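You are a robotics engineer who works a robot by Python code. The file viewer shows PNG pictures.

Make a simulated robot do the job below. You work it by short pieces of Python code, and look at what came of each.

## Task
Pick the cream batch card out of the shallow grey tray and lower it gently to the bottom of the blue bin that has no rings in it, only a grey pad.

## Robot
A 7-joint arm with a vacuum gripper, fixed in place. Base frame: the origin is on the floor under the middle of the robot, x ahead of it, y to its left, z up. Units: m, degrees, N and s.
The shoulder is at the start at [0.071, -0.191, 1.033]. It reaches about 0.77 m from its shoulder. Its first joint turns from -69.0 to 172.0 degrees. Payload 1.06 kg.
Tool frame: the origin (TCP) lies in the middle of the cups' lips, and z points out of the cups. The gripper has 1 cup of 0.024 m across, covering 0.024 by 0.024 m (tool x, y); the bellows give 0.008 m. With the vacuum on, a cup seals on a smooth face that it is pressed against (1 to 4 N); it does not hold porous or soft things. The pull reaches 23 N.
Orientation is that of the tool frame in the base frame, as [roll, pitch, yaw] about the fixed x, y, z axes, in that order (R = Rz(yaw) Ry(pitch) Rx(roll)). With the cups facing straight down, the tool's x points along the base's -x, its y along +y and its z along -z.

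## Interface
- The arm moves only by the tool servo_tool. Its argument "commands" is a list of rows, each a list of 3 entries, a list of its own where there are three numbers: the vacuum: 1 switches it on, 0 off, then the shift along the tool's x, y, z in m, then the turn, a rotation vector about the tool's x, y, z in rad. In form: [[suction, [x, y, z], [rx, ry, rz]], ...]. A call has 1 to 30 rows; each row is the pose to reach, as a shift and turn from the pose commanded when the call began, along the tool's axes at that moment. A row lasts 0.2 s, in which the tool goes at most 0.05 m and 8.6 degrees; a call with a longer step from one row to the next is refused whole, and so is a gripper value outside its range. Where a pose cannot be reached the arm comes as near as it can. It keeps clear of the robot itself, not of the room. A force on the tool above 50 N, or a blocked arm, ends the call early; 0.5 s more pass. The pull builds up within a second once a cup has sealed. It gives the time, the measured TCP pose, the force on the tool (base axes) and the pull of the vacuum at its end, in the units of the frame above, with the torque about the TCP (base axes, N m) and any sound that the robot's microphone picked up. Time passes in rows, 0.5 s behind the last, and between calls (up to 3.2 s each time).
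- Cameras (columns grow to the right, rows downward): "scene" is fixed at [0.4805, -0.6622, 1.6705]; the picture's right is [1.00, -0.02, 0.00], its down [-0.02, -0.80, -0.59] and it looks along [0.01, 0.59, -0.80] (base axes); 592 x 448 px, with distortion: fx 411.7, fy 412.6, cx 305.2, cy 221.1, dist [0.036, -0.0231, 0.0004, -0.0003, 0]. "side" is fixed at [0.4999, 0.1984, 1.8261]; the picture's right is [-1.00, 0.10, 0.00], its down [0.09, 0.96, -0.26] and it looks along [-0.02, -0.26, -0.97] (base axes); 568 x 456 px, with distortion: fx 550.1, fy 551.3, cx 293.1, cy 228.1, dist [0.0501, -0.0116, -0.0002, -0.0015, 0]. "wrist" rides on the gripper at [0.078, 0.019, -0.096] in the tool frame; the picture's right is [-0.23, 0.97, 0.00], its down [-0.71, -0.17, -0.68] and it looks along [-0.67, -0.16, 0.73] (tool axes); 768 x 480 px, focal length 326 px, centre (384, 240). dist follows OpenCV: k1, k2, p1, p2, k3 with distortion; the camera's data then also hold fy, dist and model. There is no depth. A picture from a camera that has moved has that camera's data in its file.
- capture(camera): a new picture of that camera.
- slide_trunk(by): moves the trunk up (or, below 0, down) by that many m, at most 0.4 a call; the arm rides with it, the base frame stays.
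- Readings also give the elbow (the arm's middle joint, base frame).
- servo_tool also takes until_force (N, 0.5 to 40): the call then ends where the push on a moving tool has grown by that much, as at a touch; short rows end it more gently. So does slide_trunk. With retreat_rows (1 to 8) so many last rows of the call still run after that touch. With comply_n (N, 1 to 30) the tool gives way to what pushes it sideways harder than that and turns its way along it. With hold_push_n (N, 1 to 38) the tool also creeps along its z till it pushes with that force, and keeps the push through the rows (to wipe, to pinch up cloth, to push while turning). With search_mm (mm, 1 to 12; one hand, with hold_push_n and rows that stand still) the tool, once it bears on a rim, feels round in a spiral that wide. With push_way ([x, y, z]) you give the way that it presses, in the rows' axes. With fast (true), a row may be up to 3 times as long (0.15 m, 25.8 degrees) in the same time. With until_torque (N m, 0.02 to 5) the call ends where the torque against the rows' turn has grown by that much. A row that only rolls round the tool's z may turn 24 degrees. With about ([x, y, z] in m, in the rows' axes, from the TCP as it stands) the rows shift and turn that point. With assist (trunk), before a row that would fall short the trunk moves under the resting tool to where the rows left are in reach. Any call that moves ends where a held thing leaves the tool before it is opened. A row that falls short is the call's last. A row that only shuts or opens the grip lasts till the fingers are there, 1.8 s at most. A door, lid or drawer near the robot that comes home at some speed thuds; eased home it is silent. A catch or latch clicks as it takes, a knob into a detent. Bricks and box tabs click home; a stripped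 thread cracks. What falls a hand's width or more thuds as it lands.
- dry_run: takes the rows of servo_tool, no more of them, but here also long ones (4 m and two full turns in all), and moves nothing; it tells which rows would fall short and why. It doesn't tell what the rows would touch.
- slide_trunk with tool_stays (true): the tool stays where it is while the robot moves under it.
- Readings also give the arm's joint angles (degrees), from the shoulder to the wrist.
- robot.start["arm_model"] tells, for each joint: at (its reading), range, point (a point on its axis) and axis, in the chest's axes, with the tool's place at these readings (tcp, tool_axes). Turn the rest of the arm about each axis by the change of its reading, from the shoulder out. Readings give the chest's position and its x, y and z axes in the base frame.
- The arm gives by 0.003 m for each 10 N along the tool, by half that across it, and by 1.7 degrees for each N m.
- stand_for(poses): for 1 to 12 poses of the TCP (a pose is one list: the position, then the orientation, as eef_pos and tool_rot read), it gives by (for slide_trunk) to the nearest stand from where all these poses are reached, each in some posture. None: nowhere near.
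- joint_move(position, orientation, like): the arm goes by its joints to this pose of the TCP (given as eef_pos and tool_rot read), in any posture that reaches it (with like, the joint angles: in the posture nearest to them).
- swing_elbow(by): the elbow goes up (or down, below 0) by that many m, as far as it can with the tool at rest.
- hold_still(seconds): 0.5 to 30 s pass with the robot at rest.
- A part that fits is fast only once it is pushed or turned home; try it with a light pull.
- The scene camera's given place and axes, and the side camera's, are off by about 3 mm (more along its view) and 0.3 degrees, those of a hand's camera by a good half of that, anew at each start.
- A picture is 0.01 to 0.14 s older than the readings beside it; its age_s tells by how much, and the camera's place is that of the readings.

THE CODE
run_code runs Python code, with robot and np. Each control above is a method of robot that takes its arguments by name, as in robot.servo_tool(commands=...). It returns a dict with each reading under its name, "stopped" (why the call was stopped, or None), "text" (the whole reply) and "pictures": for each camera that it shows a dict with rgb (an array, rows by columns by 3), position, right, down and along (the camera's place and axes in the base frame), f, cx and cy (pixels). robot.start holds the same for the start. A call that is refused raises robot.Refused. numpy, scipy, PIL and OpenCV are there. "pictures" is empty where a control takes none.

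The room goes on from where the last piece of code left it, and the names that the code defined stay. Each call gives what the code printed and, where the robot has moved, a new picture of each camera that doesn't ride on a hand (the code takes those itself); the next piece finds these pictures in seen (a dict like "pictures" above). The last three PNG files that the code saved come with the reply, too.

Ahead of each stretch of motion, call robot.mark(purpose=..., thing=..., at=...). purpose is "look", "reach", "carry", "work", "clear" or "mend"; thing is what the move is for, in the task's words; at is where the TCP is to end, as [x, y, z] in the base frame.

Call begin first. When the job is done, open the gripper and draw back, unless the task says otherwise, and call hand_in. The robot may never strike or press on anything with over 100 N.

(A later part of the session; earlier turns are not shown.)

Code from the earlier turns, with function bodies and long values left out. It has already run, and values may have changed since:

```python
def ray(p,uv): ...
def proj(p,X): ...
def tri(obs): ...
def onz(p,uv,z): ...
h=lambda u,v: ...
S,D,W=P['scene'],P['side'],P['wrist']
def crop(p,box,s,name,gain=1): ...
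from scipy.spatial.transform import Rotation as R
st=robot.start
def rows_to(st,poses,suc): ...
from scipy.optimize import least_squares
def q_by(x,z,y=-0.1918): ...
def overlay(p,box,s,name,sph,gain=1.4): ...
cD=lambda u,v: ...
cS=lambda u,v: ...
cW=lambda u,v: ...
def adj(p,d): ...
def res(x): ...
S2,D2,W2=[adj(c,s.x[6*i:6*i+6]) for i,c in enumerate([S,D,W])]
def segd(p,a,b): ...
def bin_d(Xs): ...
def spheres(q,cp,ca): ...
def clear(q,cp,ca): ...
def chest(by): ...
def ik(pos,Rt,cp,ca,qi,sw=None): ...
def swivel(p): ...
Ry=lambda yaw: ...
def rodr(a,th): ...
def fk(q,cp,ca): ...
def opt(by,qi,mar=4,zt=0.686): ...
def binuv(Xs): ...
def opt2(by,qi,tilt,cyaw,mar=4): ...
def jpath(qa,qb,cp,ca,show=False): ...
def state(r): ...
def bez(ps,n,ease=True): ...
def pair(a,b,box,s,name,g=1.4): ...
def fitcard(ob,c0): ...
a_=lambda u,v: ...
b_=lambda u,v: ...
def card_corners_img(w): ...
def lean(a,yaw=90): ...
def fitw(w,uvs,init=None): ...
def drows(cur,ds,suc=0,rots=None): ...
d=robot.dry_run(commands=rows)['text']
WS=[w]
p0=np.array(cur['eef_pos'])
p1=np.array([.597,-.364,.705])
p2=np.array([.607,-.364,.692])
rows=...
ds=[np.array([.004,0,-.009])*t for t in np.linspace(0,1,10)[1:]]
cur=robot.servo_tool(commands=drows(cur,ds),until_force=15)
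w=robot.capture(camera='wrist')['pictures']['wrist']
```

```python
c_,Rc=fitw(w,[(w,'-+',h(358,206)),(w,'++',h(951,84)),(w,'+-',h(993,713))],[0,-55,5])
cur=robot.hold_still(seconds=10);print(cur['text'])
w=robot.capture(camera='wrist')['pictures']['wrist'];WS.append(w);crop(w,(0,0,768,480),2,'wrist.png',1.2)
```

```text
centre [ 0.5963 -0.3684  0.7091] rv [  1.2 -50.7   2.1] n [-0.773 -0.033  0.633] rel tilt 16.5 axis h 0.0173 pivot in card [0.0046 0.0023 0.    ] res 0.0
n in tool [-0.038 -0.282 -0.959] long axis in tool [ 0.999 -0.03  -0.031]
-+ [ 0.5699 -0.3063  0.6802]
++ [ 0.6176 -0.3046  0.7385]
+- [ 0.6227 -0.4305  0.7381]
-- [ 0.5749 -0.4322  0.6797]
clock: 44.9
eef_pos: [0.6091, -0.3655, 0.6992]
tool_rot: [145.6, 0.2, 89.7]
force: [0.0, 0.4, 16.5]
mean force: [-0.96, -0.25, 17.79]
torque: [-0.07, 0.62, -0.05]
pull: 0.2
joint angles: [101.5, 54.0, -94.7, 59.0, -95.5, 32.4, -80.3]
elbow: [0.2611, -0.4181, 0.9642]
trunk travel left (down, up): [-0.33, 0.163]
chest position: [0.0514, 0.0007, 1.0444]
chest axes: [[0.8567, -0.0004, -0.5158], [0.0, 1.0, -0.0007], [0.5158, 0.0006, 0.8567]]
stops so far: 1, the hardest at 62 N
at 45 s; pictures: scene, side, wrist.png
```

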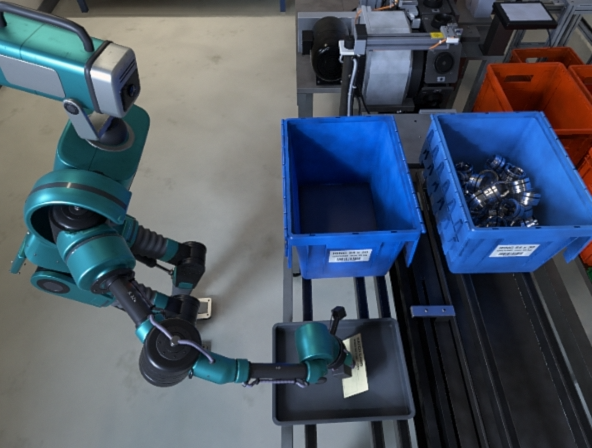

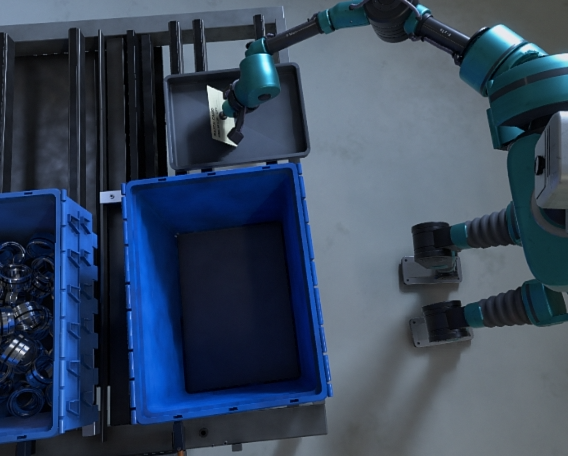

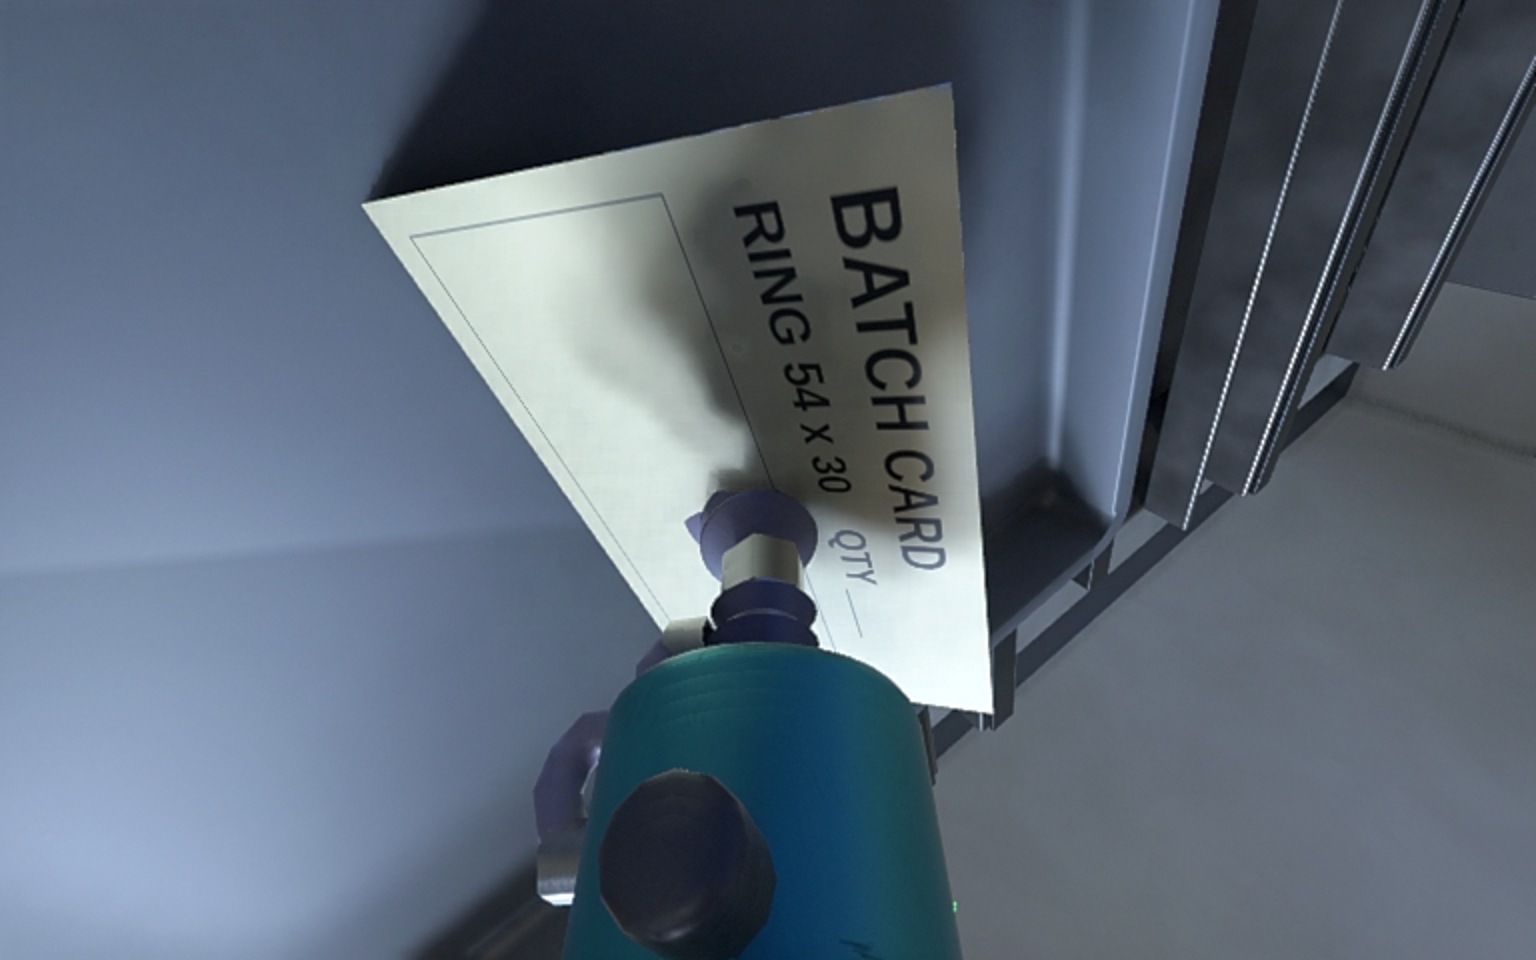

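```python
Rt0=R.from_euler('xyz',st['tool_rot'],degrees=True)
WT=dict(W);WT['position']=Rt0.inv().apply(W['position']-np.array(st['eef_pos']))
for k in ['right','down','along']:WT[k]=Rt0.inv().apply(W[k])
print(WT['position'],proj(WT,np.zeros(3)))
n=np.array([-.245,-.585,-.773]);n/=np.linalg.norm(n);ey=np.array([.965,-.068,-.255]);ey-=n*(ey@n);ey/=np.linalg.norm(ey);ex=np.cross(ey,n);o=np.array([0,0,-.0115])
for L in [[(386,148),(908,227),(973,667),(433,186),(639,226),(848,600)],[(391,145),(928,240),(969,669),(439,184),(650,231),(846,602)]]:
    out=[]
    for uv in L:
        a,v=ray(WT,h(*uv));Xp=a+v*((o-a)@n)/(v@n);out.append([(Xp-o)@ex,(Xp-o)@ey])
    out=np.array(out)*1000;print(np.round(out,1).tolist(),(out[0]+out[2])/2)
pair(WS[2],WS[3],(325,215,435,315),7,'a.png',1.8);crop(WS[1],(325,205,435,305),8,'b.png',1.8)
```

```text
[ 0.07800357  0.01896331 -0.09457286] [[383.68743359 224.35077171]]
[[-36.2, 63.3], [35.3, 63.2], [35.7, -54.0], [-31.9, 58.3], [5.1, 58.3], [5.7, -48.1]] [-0.204249   4.6650248]
[[-34.1, 63.9], [36.8, 62.3], [34.7, -57.5], [-29.9, 58.9], [6.4, 57.9], [4.5, -50.9]] [0.27972841 3.18856021]
at 45 s; pictures: a.png, b.png
```

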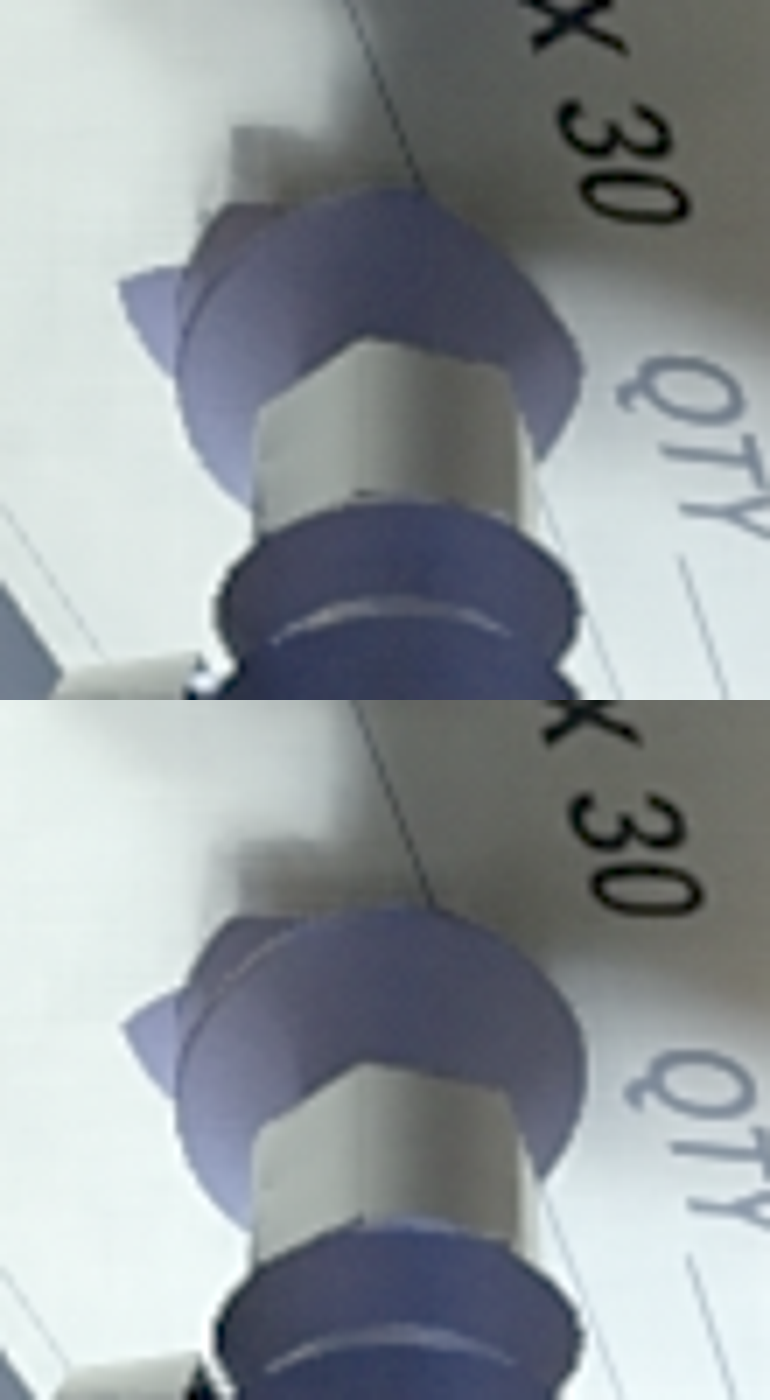

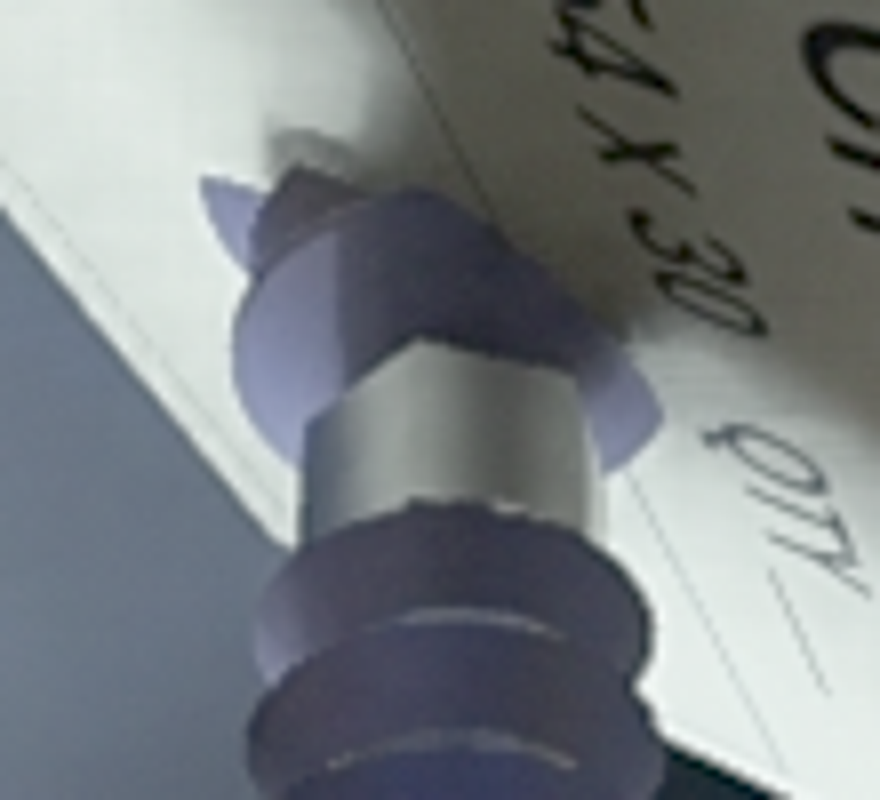

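```python
N={c:robot.capture(camera=c)['pictures'][c] for c in ['scene','side']}
crop(N['side'],(155,130,320,180),8,'a.png',1.7);crop(N['scene'],(262,300,422,350),8,'b.png',1.7);crop(W,(230,95,390,255),7,'c.png',1.7)
```

```text
at 45 s; pictures: a.png, b.png, c.png
```

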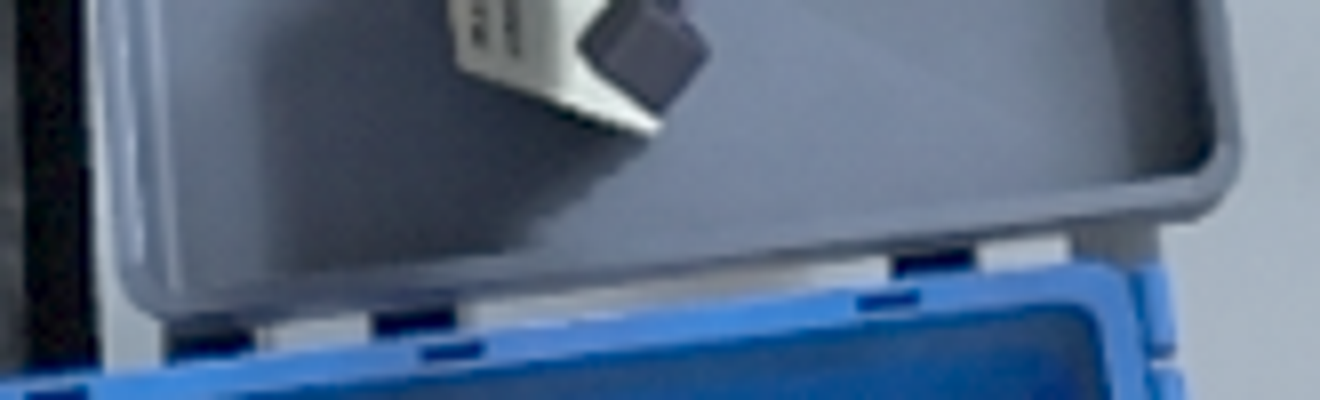

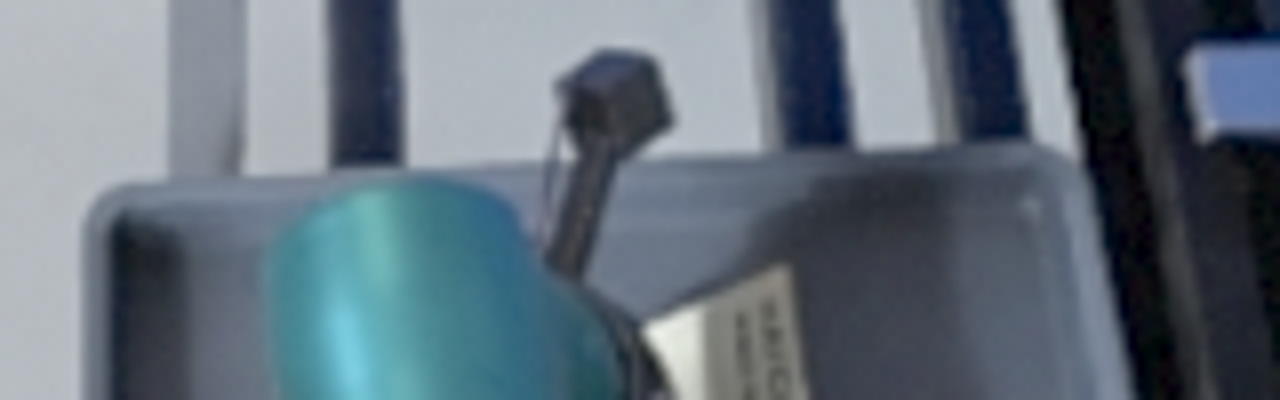

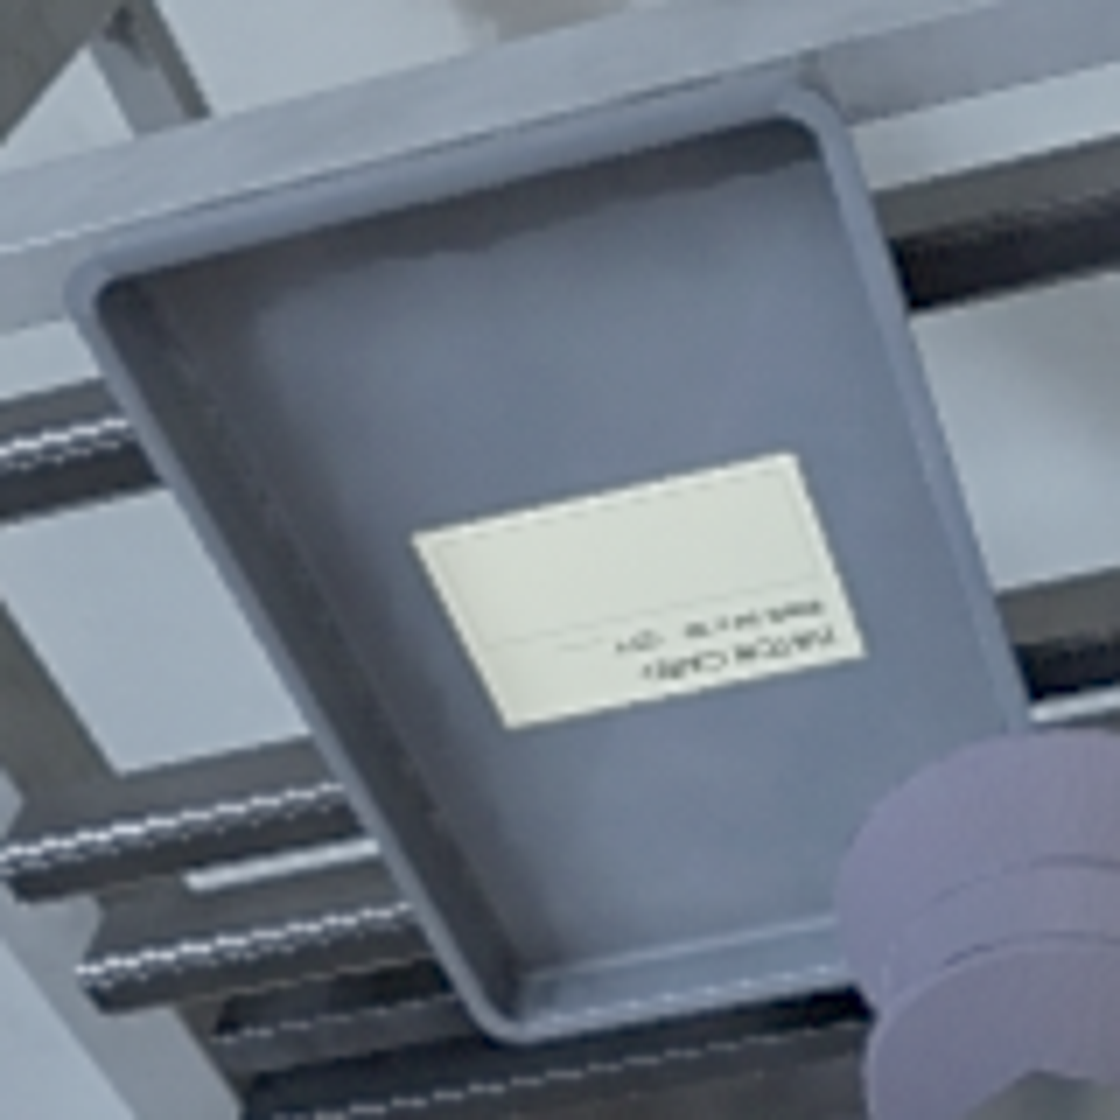

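```python
a_=lambda u,v:(155+u/8-.5,130+v/8-.5);b_=lambda u,v:(262+u/8-.5,300+v/8-.5);c3=lambda u,v:(230+u/7-.5,95+v/7-.5)
for z in [.70,.705,.71,.715]:
    print(z,[np.round(onz(D2,a_(*uv),z)[:2],4).tolist() for uv in [(930,252),(420,307),(1150,180)]],[np.round(onz(S2,b_(*uv),z)[:2],4).tolist() for uv in [(365,168),(820,149),(150,208)]])
# inner corners at the start
print(tri([(S2,(265+85/5-.5,305+102/5-.5)),(D2,(150+750/5-.5,50+511/5-.5)),(W2,c3(803,121))]))
print(tri([(S2,(265+80/5-.5,305+568/5-.5)),(D2,(150+707/5-.5,50+90/5-.5)),(W2,c3(100,290))]))
print('rails',[np.round(onz(S2,b_(u,100),.676)[0],3) for u in [332,403,775,848,955,1025]])
q,e=ik(np.array([.57,-.305,.70]),lean(35).as_matrix(),cur['chest position'],cur['chest axes'],np.array(cur['joint angles']));print(q,clear(q,cur['chest position'],cur['chest axes']))
q,e=ik(np.array([.57,-.305,.745]),lean(35).as_matrix(),cur['chest position'],cur['chest axes'],np.array(cur['joint angles']));print(q,clear(q,cur['chest position'],cur['chest axes']))
```

```text
0.7 [[0.4997, -0.2575], [0.639, -0.2545], [0.4378, -0.2729]] [[0.4972, -0.2558], [0.6389, -0.2527], [0.4307, -0.2671]]
0.705 [[0.4997, -0.2555], [0.6384, -0.2524], [0.438, -0.2708]] [[0.4971, -0.2579], [0.6381, -0.2548], [0.431, -0.2691]]
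0.71 [[0.4997, -0.2535], [0.6377, -0.2504], [0.4383, -0.2687]] [[0.497, -0.26], [0.6373, -0.2569], [0.4313, -0.2712]]
0.715 [[0.4997, -0.2514], [0.6371, -0.2484], [0.4386, -0.2666]] [[0.497, -0.2621], [0.6365, -0.259], [0.4315, -0.2732]]
(array([ 0.43492994, -0.26909204,  0.70900832]), [array([ 0.3, -0.1]), array([0.3, 0.2]), array([-0.3,  0. ])])
(array([ 0.43460763, -0.47551583,  0.70651128]), [array([ 0.1, -0.1]), array([0. , 0.3]), array([-0.4,  0.1])])
rails [np.float64(0.488), np.float64(0.51), np.float64(0.63), np.float64(0.654), np.float64(0.688), np.float64(0.711)]
[ 102.37835444   57.33236393  -93.73703018   79.16397099 -118.09354654
   38.32054258  -53.31264593] {'fore': 0.1651, 'wrist': 0.0804, 'tool': 0.0996, 'cam': 0.0258, 'upper': 0.2748}
[ 107.6340547    60.25550154  -93.42101997   83.86725956 -115.29970395
   43.63116519  -54.62874813] {'fore': 0.1691, 'wrist': 0.0834, 'tool': 0.1025, 'cam': 0.0291, 'upper': 0.2856}
at 45 s; pictures: none, as the robot has not moved
```

```python
robot.mark(purpose='mend',thing='cream batch card',at=[.575,-.304,.722])
p0=np.array(cur['eef_pos'])
path=bez([p0,p0+[0,0,.05],[.575,-.33,.755],[.575,-.304,.75]],6)
cur=robot.servo_tool(commands=drows(cur,[p-p0 for p in path]));print(cur['text'])
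w=robot.capture(camera='wrist')['pictures']['wrist'];WS.append(w);crop(w,(0,0,768,480),2,'a.png',1.2)
if not cur['stopped'] and np.linalg.norm(cur['force'])<3:
    z0=cur['eef_pos'][2]
    cur=robot.servo_tool(commands=rows_to(cur,[([.575,-.304,z],lean(35)) for z in np.arange(z0-.003,.712,-.003)],0),until_force=10);print(cur['text'])
    w=robot.capture(camera='wrist')['pictures']['wrist'];WS.append(w);crop(w,(0,0,768,480),2,'wrist.png',1.2)
```

```text
clock: 46.5
eef_pos: [0.5751, -0.3051, 0.7395]
tool_rot: [145.1, 0.2, 89.9]
force: [-0.3, 0.2, -0.4]
torque: [-0.03, -0.02, 0.02]
pull: 0.0
joint angles: [108.7, 59.0, -95.7, 82.4, -115.1, 42.5, -54.1]
elbow: [0.2471, -0.4347, 0.9922]
joints allow a turn about the tool's z of: [240.0, -120.0]
trunk travel left (down, up): [-0.33, 0.163]
chest position: [0.0536, -0.0001, 1.0449]
chest axes: [[0.8561, 0.0, -0.5169], [0.0, 1.0, 0.0], [0.5169, 0.0, 0.8561]]
stops so far: 1, the hardest at 62 N
clock: 49.1
eef_pos: [0.5748, -0.304, 0.7223]
tool_rot: [145.0, -0.2, 89.8]
force: [-0.2, 0.0, 5.3]
torque: [-0.02, 0.04, 0.04]
pull: 0.0
joint angles: [106.4, 58.0, -95.6, 80.9, -116.2, 40.5, -53.2]
elbow: [0.2483, -0.4314, 0.9836]
joints allow a turn about the tool's z of: [240.0, -130.0]
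trunk travel left (down, up): [-0.33, 0.163]
chest position: [0.0533, 0.0001, 1.0449]
chest axes: [[0.8562, -0.0001, -0.5166], [0.0, 1.0, -0.0002], [0.5166, 0.0001, 0.8562]]
stops so far: 1, the hardest at 62 N
stopped in row 9: the force on the tool changed by as much as was asked; the commanded pose now lies on the row's line, as far along as the tool got
at 49 s; pictures: scene, side, a.png, wrist.png
```

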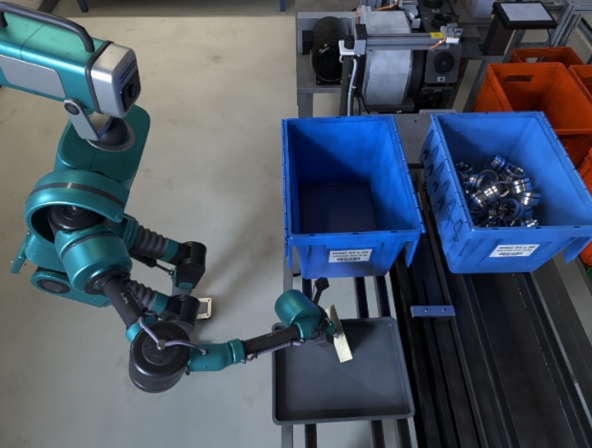

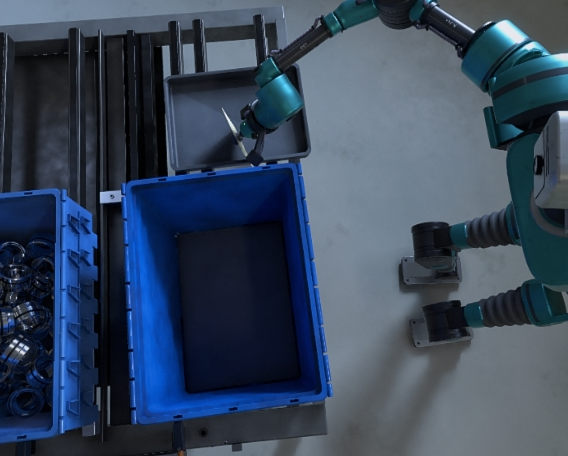

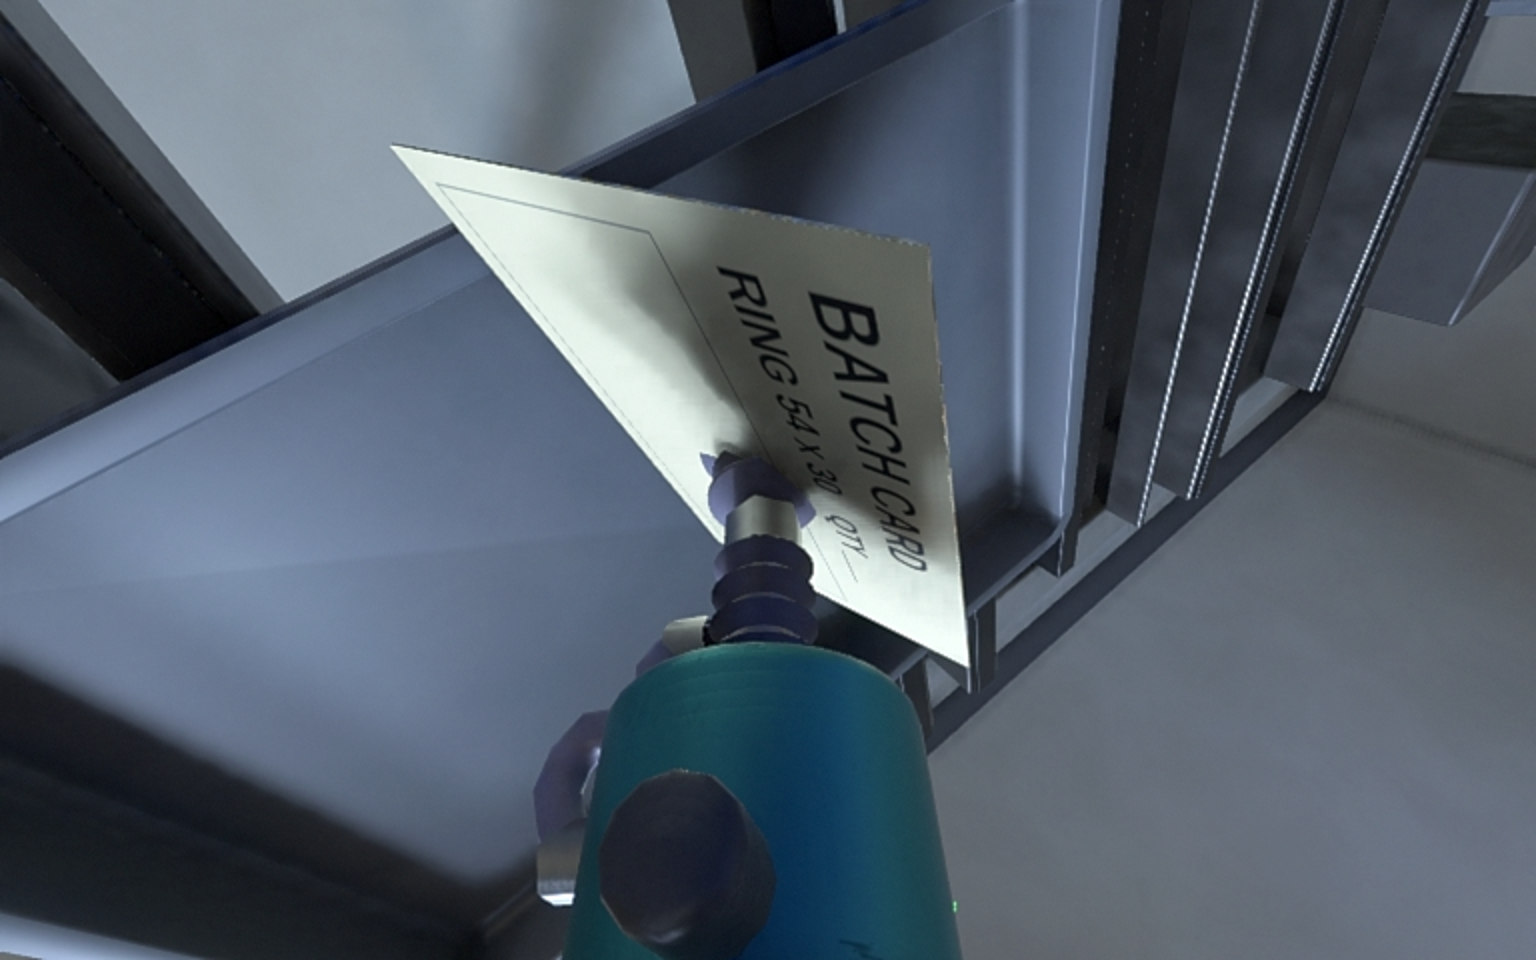

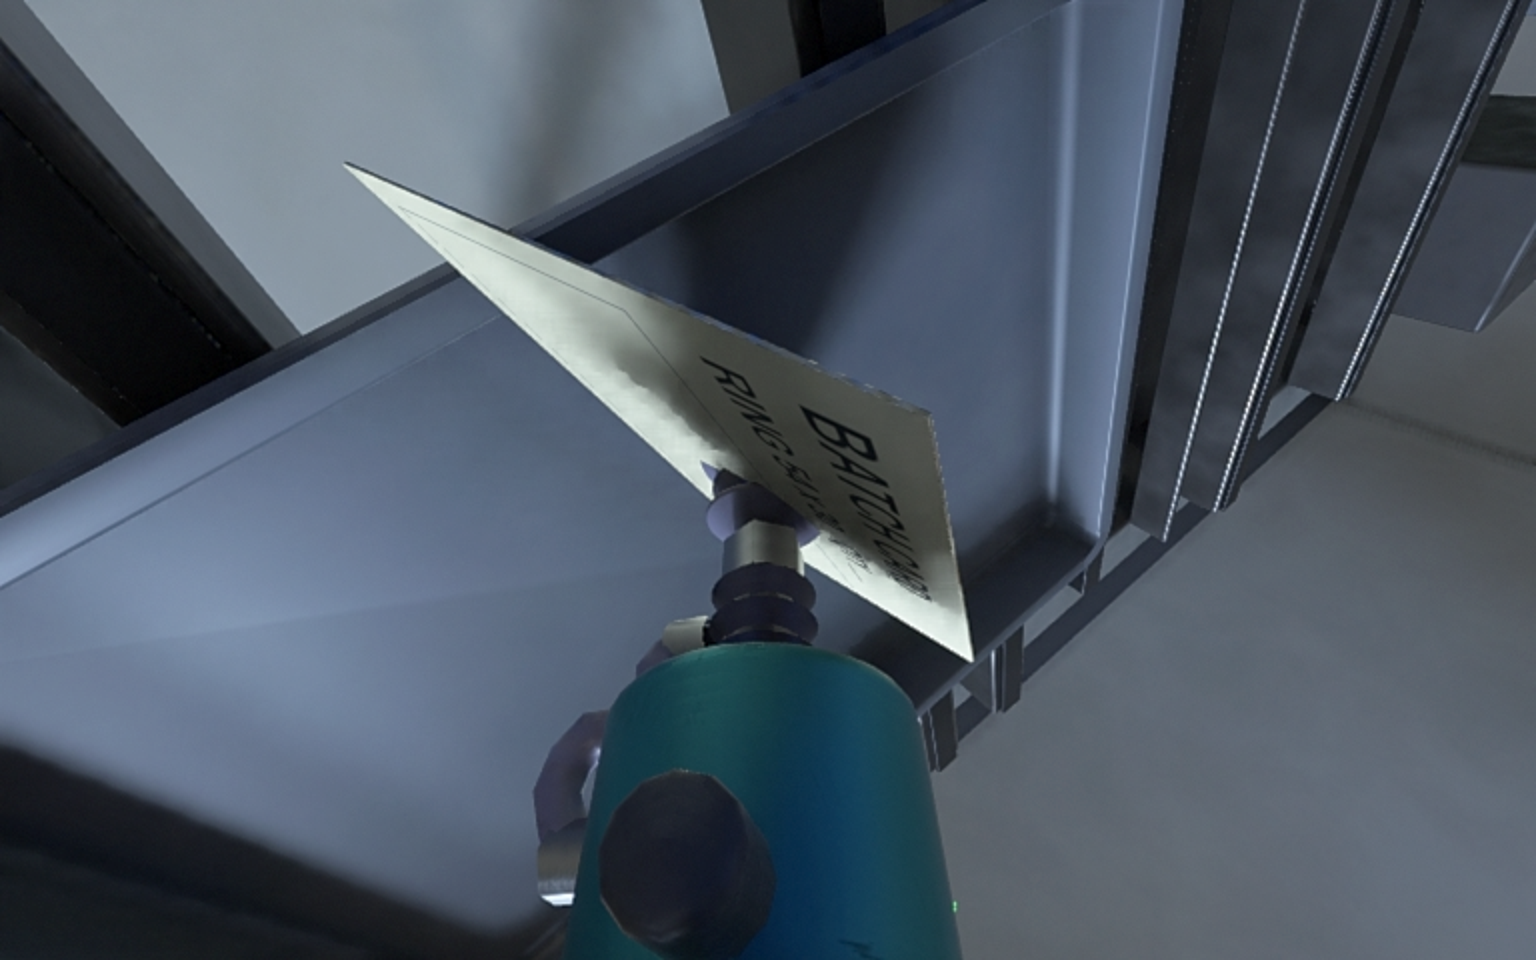

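```python
c_,Rc=fitw(w,[(w,'-+',h(343,163)),(w,'++',h(928,416)),(w,'+-',h(972,661))],[20,-75,5])
def brief(r):print(r['clock'],r['eef_pos'],r['tool_rot'],'F',r['force'],r.get('mean force'),'T',r['torque'],'pull',r['pull'],r['stopped'])
def snap(name='wrist.png',g=1.2):
    global w
    w=robot.capture(camera='wrist')['pictures']['wrist'];WS.append(w);crop(w,(0,0,768,480),2,name,g)
robot.mark(purpose='mend',thing='cream batch card',at=[.575,-.304,.69])
cur=robot.servo_tool(commands=drows(cur,[[0,0,-s_] for s_ in np.arange(.0015,.0151,.0015)]),until_force=28);brief(cur);snap('a.png')
if np.linalg.norm(cur['force'])<42 and np.linalg.norm(cur['force'])>15:
    cur=robot.hold_still(seconds=20);brief(cur);snap()
```

```text
centre [ 0.5652 -0.3032  0.7339] rv [ 25.  -75.    3.6] n [-0.919 -0.346  0.19 ] rel tilt 46.9 axis h 0.0157 pivot in card [ 0.0016 -0.0006 -0.    ] res 0.0
n in tool [-0.348 -0.642 -0.683] long axis in tool [ 0.917 -0.083 -0.39 ]
-+ [ 0.5369 -0.2379  0.7157]
++ [ 0.5572 -0.2528  0.7867]
+- [ 0.5935 -0.3684  0.7521]
-- [ 0.5732 -0.3535  0.681 ]
51.5 [0.5752, -0.3036, 0.7188] [144.8, -0.4, 89.8] F [1.0, -4.7, 30.2] None T [0.1, 0.49, 0.14] pull 0.1 None
71.5 [0.576, -0.3021, 0.718] [145.0, -0.3, 89.9] F [1.9, -3.9, 27.6] [1.73, -4.04, 28.29] T [-0.02, 0.5, 0.19] pull 0.1 None
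at 72 s; pictures: scene, side, a.png, wrist.png
```

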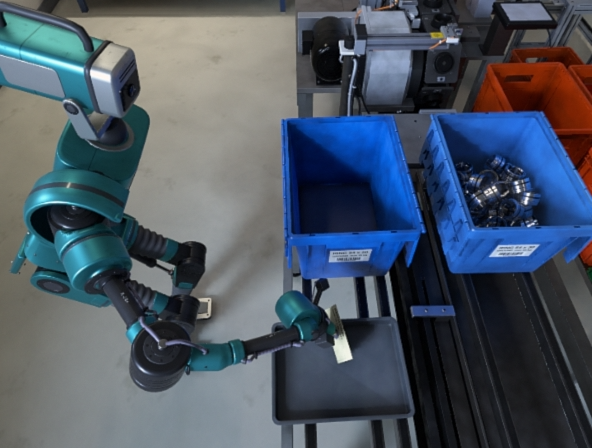

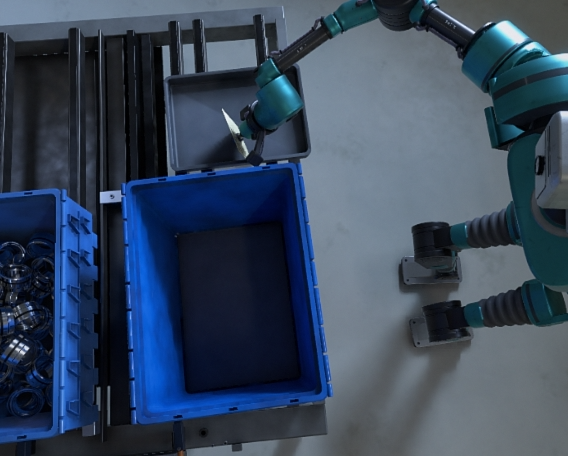

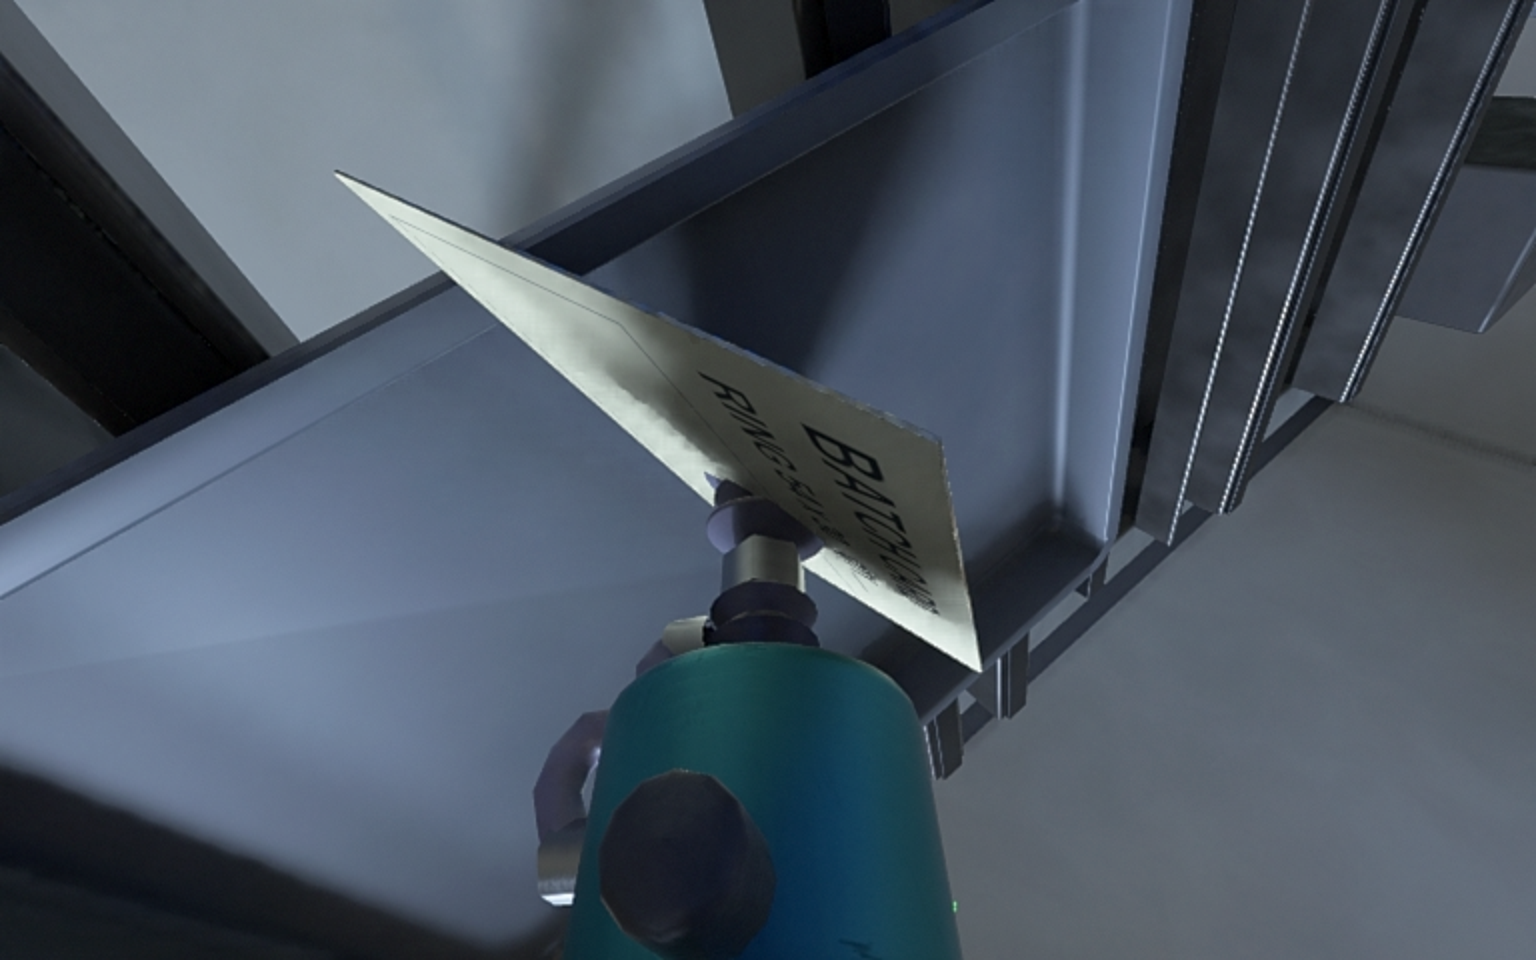

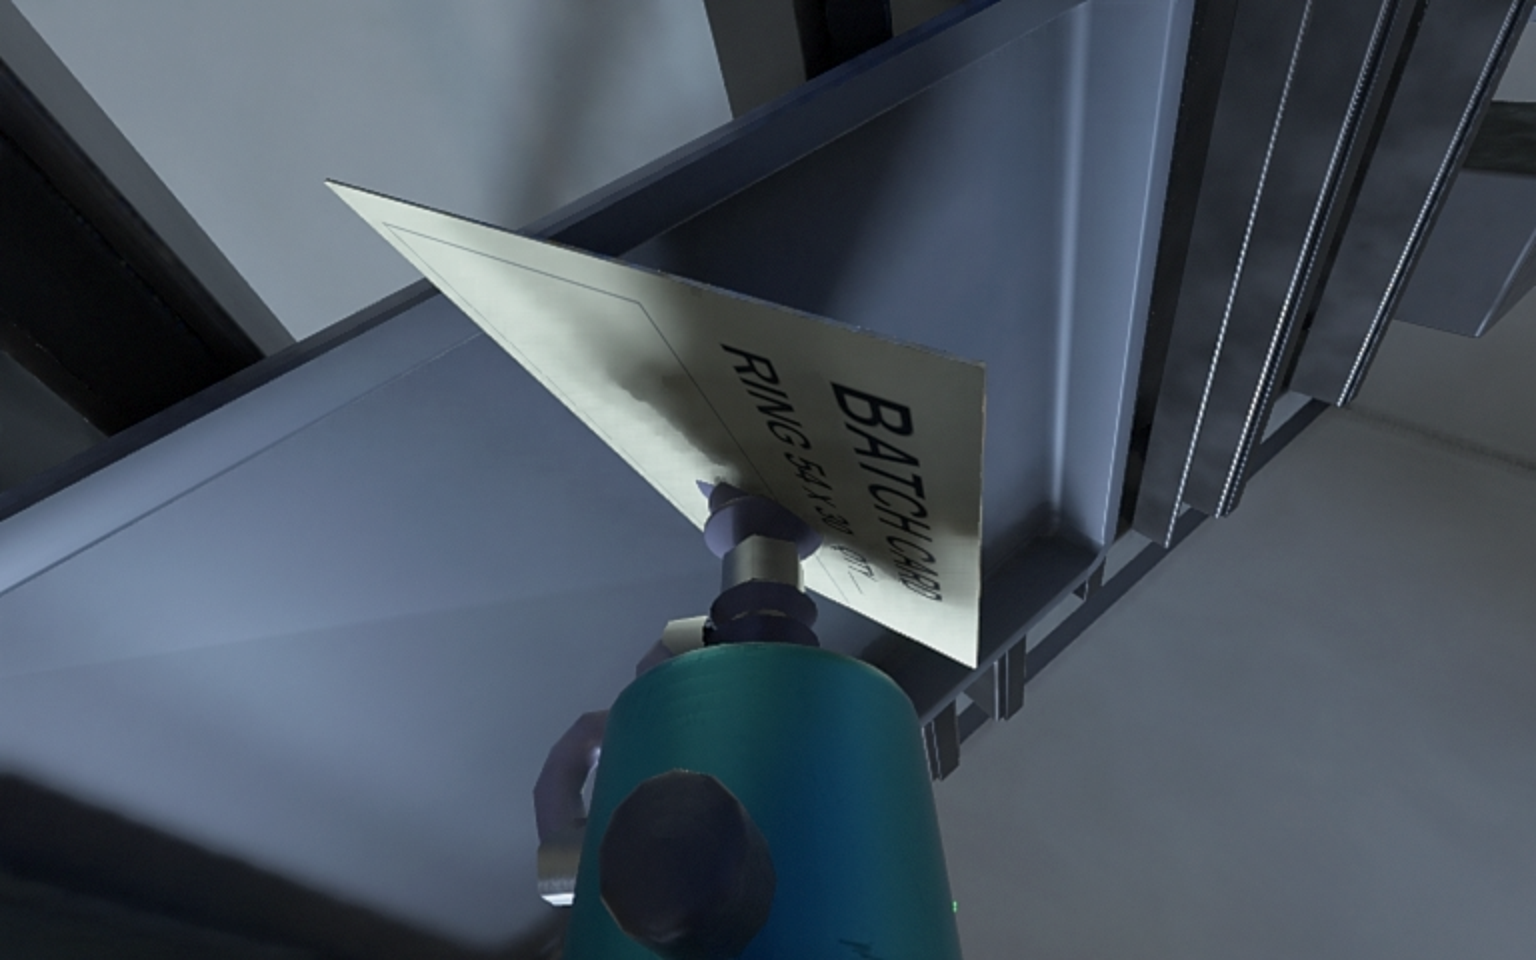

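```python
WT['position']=np.array([.078,.019,-.096]);print(proj(WT,np.zeros(3)),(330+367/7-.5,185+262/7-.5))
WT['position']=np.array([.078,.0197,-.0955]);print(proj(WT,np.zeros(3)))
data={'free0':([(386,148),(908,227),(973,667),(433,186),(639,226),(848,600)],0),
'free1':([(391,145),(928,240),(969,669),(439,184),(650,231),(846,602)],0),
'flat19':([(358,206),(951,84),(993,713),(409,238),(662,195),None],.008),
'flat19b':([(361,204),(951,85),(993,714),(411,237),(664,194),None],.008),
'free2':([(389,145),(929,245),(969,667),(438,184),(650,233),(846,600)],0),
'lad0':([(334,171),(938,443),(980,672),(389,215),(623,324),(851,591)],.008),
'lad20':([(324,180),(983,365),(977,668),(384,223),(639,303),(848,600)],.008)}
def model(g):
    a,b,fx,fy,gx=g
    return np.array([[-a,b,0],[a,b,0],[a,-b,0],[fx,fy,0],[gx,fy,0],[gx,-fy,0]])
R00=R.from_matrix(np.c_[ex,ey,n])
def rs(x,g,uvs):
    Xm=x[:3]+(R.from_rotvec(x[3:])*R00).apply(model(g));pr=proj(WT,Xm)
    return np.concatenate([pr[i]-h(*uv) for i,uv in enumerate(uvs) if uv is not None])
def allr(x):
    g=np.r_[.0375,x[:4]]
    return np.concatenate([rs(x[4+6*i:10+6*i],g,v[0]) for i,v in enumerate(data.values())])
s=least_squares(allr,np.r_[.0625,-.033,.058,.005,np.tile([0,0,-.012,0,0,0],len(data))],x_scale=.01);G_=np.r_[.0375,s.x[:4]];print(G_,np.abs(s.fun).max())
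def pose(uvs,cmp,name=''):
    s=least_squares(rs,[0,0,-.012,0,0,0],args=(G_,uvs),x_scale=.01);x=s.x;Rr=R.from_rotvec(x[3:])*R00
    Rt=R.from_euler('xyz',cur['tool_rot'],degrees=True)
    print(name,'swivel pivot in card mm',np.round(1000*Rr.inv().apply(np.array([0,0,-.02-cmp])-x[:3]),1),'n',np.round(Rr.apply([0,0,1]),3),'n world',np.round((Rt*Rr).apply([0,0,1]),3),'res',round(np.abs(s.fun).max(),1))
    return np.array(cur['eef_pos'])+Rt.apply(x[:3]),Rt*Rr
for k,v in data.items():pose(*v,k)
```

```text
[[383.59665659 221.94655286]] (381.92857142857144, 221.92857142857144)
[[381.81450714 223.11611546]]
[ 0.0375      0.05962816 -0.03291795  0.05450789  0.00615616] 1.349567390625225
free0 swivel pivot in card mm [ 6.2 -0.6  7.3] n [-0.242 -0.591 -0.769] n world [-0.926 -0.242  0.29 ] res 0.4
free1 swivel pivot in card mm [ 5.8 -0.2  7.1] n [-0.237 -0.594 -0.768] n world [-0.928 -0.237  0.287] res 0.6
flat19 swivel pivot in card mm [ 4.9 -0.6  8. ] n [-0.02  -0.289 -0.957] n world [-0.786 -0.022  0.618] res 0.3
flat19b swivel pivot in card mm [ 4.9 -0.6  8.2] n [-0.017 -0.293 -0.956] n world [-0.788 -0.019  0.615] res 0.4
free2 swivel pivot in card mm [ 5.8 -0.2  7.2] n [-0.243 -0.595 -0.766] n world [-0.927 -0.243  0.285] res 0.5
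lad0 swivel pivot in card mm [6.  0.1 7.8] n [-0.352 -0.644 -0.68 ] n world [-0.918 -0.351  0.186] res 1.3
lad20 swivel pivot in card mm [ 5.4 -0.2  7.9] n [-0.327 -0.569 -0.754] n world [-0.899 -0.327  0.29 ] res 0.7
at 72 s; pictures: none, as the robot has not moved
```

```python
tt=np.linspace(0,1,9)[1:]
rots=[np.array([0,-np.radians(7)*t,0]) for t in tt]
p0=np.array(cur['eef_pos']);piv=p0+np.array([-.010,0,.0135])
ds=[piv+R.from_rotvec(rv).apply(p0-piv)-p0+np.array([-.0078,-.0015,.0025])*t for rv,t in zip(rots,tt)]
cur=robot.servo_tool(commands=drows(cur,ds,0,rots),until_force=12);brief(cur)
def topup(target):
    global cur
    for i in range(3):
        F=np.linalg.norm(cur['force']);dz=min((target-F)/2.3,4)/1000
        if dz<.0008:break
        n_=max(1,int(np.ceil(dz/.001)))
        cur=robot.servo_tool(commands=drows(cur,[[0,0,-dz*(j+1)/n_] for j in range(n_)]));brief(cur)
        if cur['stopped']:break
topup(38);snap('a.png')
if 25<np.linalg.norm(cur['force'])<44:
    cur=robot.hold_still(seconds=30);brief(cur);snap()
```

```text
73.6 [0.5708, -0.304, 0.7216] [138.2, -1.0, 89.6] F [4.7, -6.0, 28.4] None T [0.46, 0.57, -0.27] pull 0.0 None
74.5 [0.5699, -0.3042, 0.7207] [138.1, -0.8, 89.8] F [3.5, -6.3, 34.1] None T [0.36, 0.65, -0.1] pull 0.0 None
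75.1 [0.5699, -0.3041, 0.7206] [138.1, -0.6, 89.9] F [1.8, -6.4, 35.5] None T [0.3, 0.69, -0.02] pull 0.0 None
75.4 [0.5697, -0.3041, 0.7206] [138.1, -0.6, 90.0] F [3.1, -6.9, 38.3] None T [0.33, 0.73, -0.04] pull 0.1 None
105.4 [0.5684, -0.3067, 0.7209] [138.1, -0.5, 90.2] F [-2.8, -6.7, 35.7] [-0.98, -6.55, 37.02] T [0.24, 0.61, 0.09] pull 0.0 None
at 105 s; pictures: scene, side, a.png, wrist.png
```

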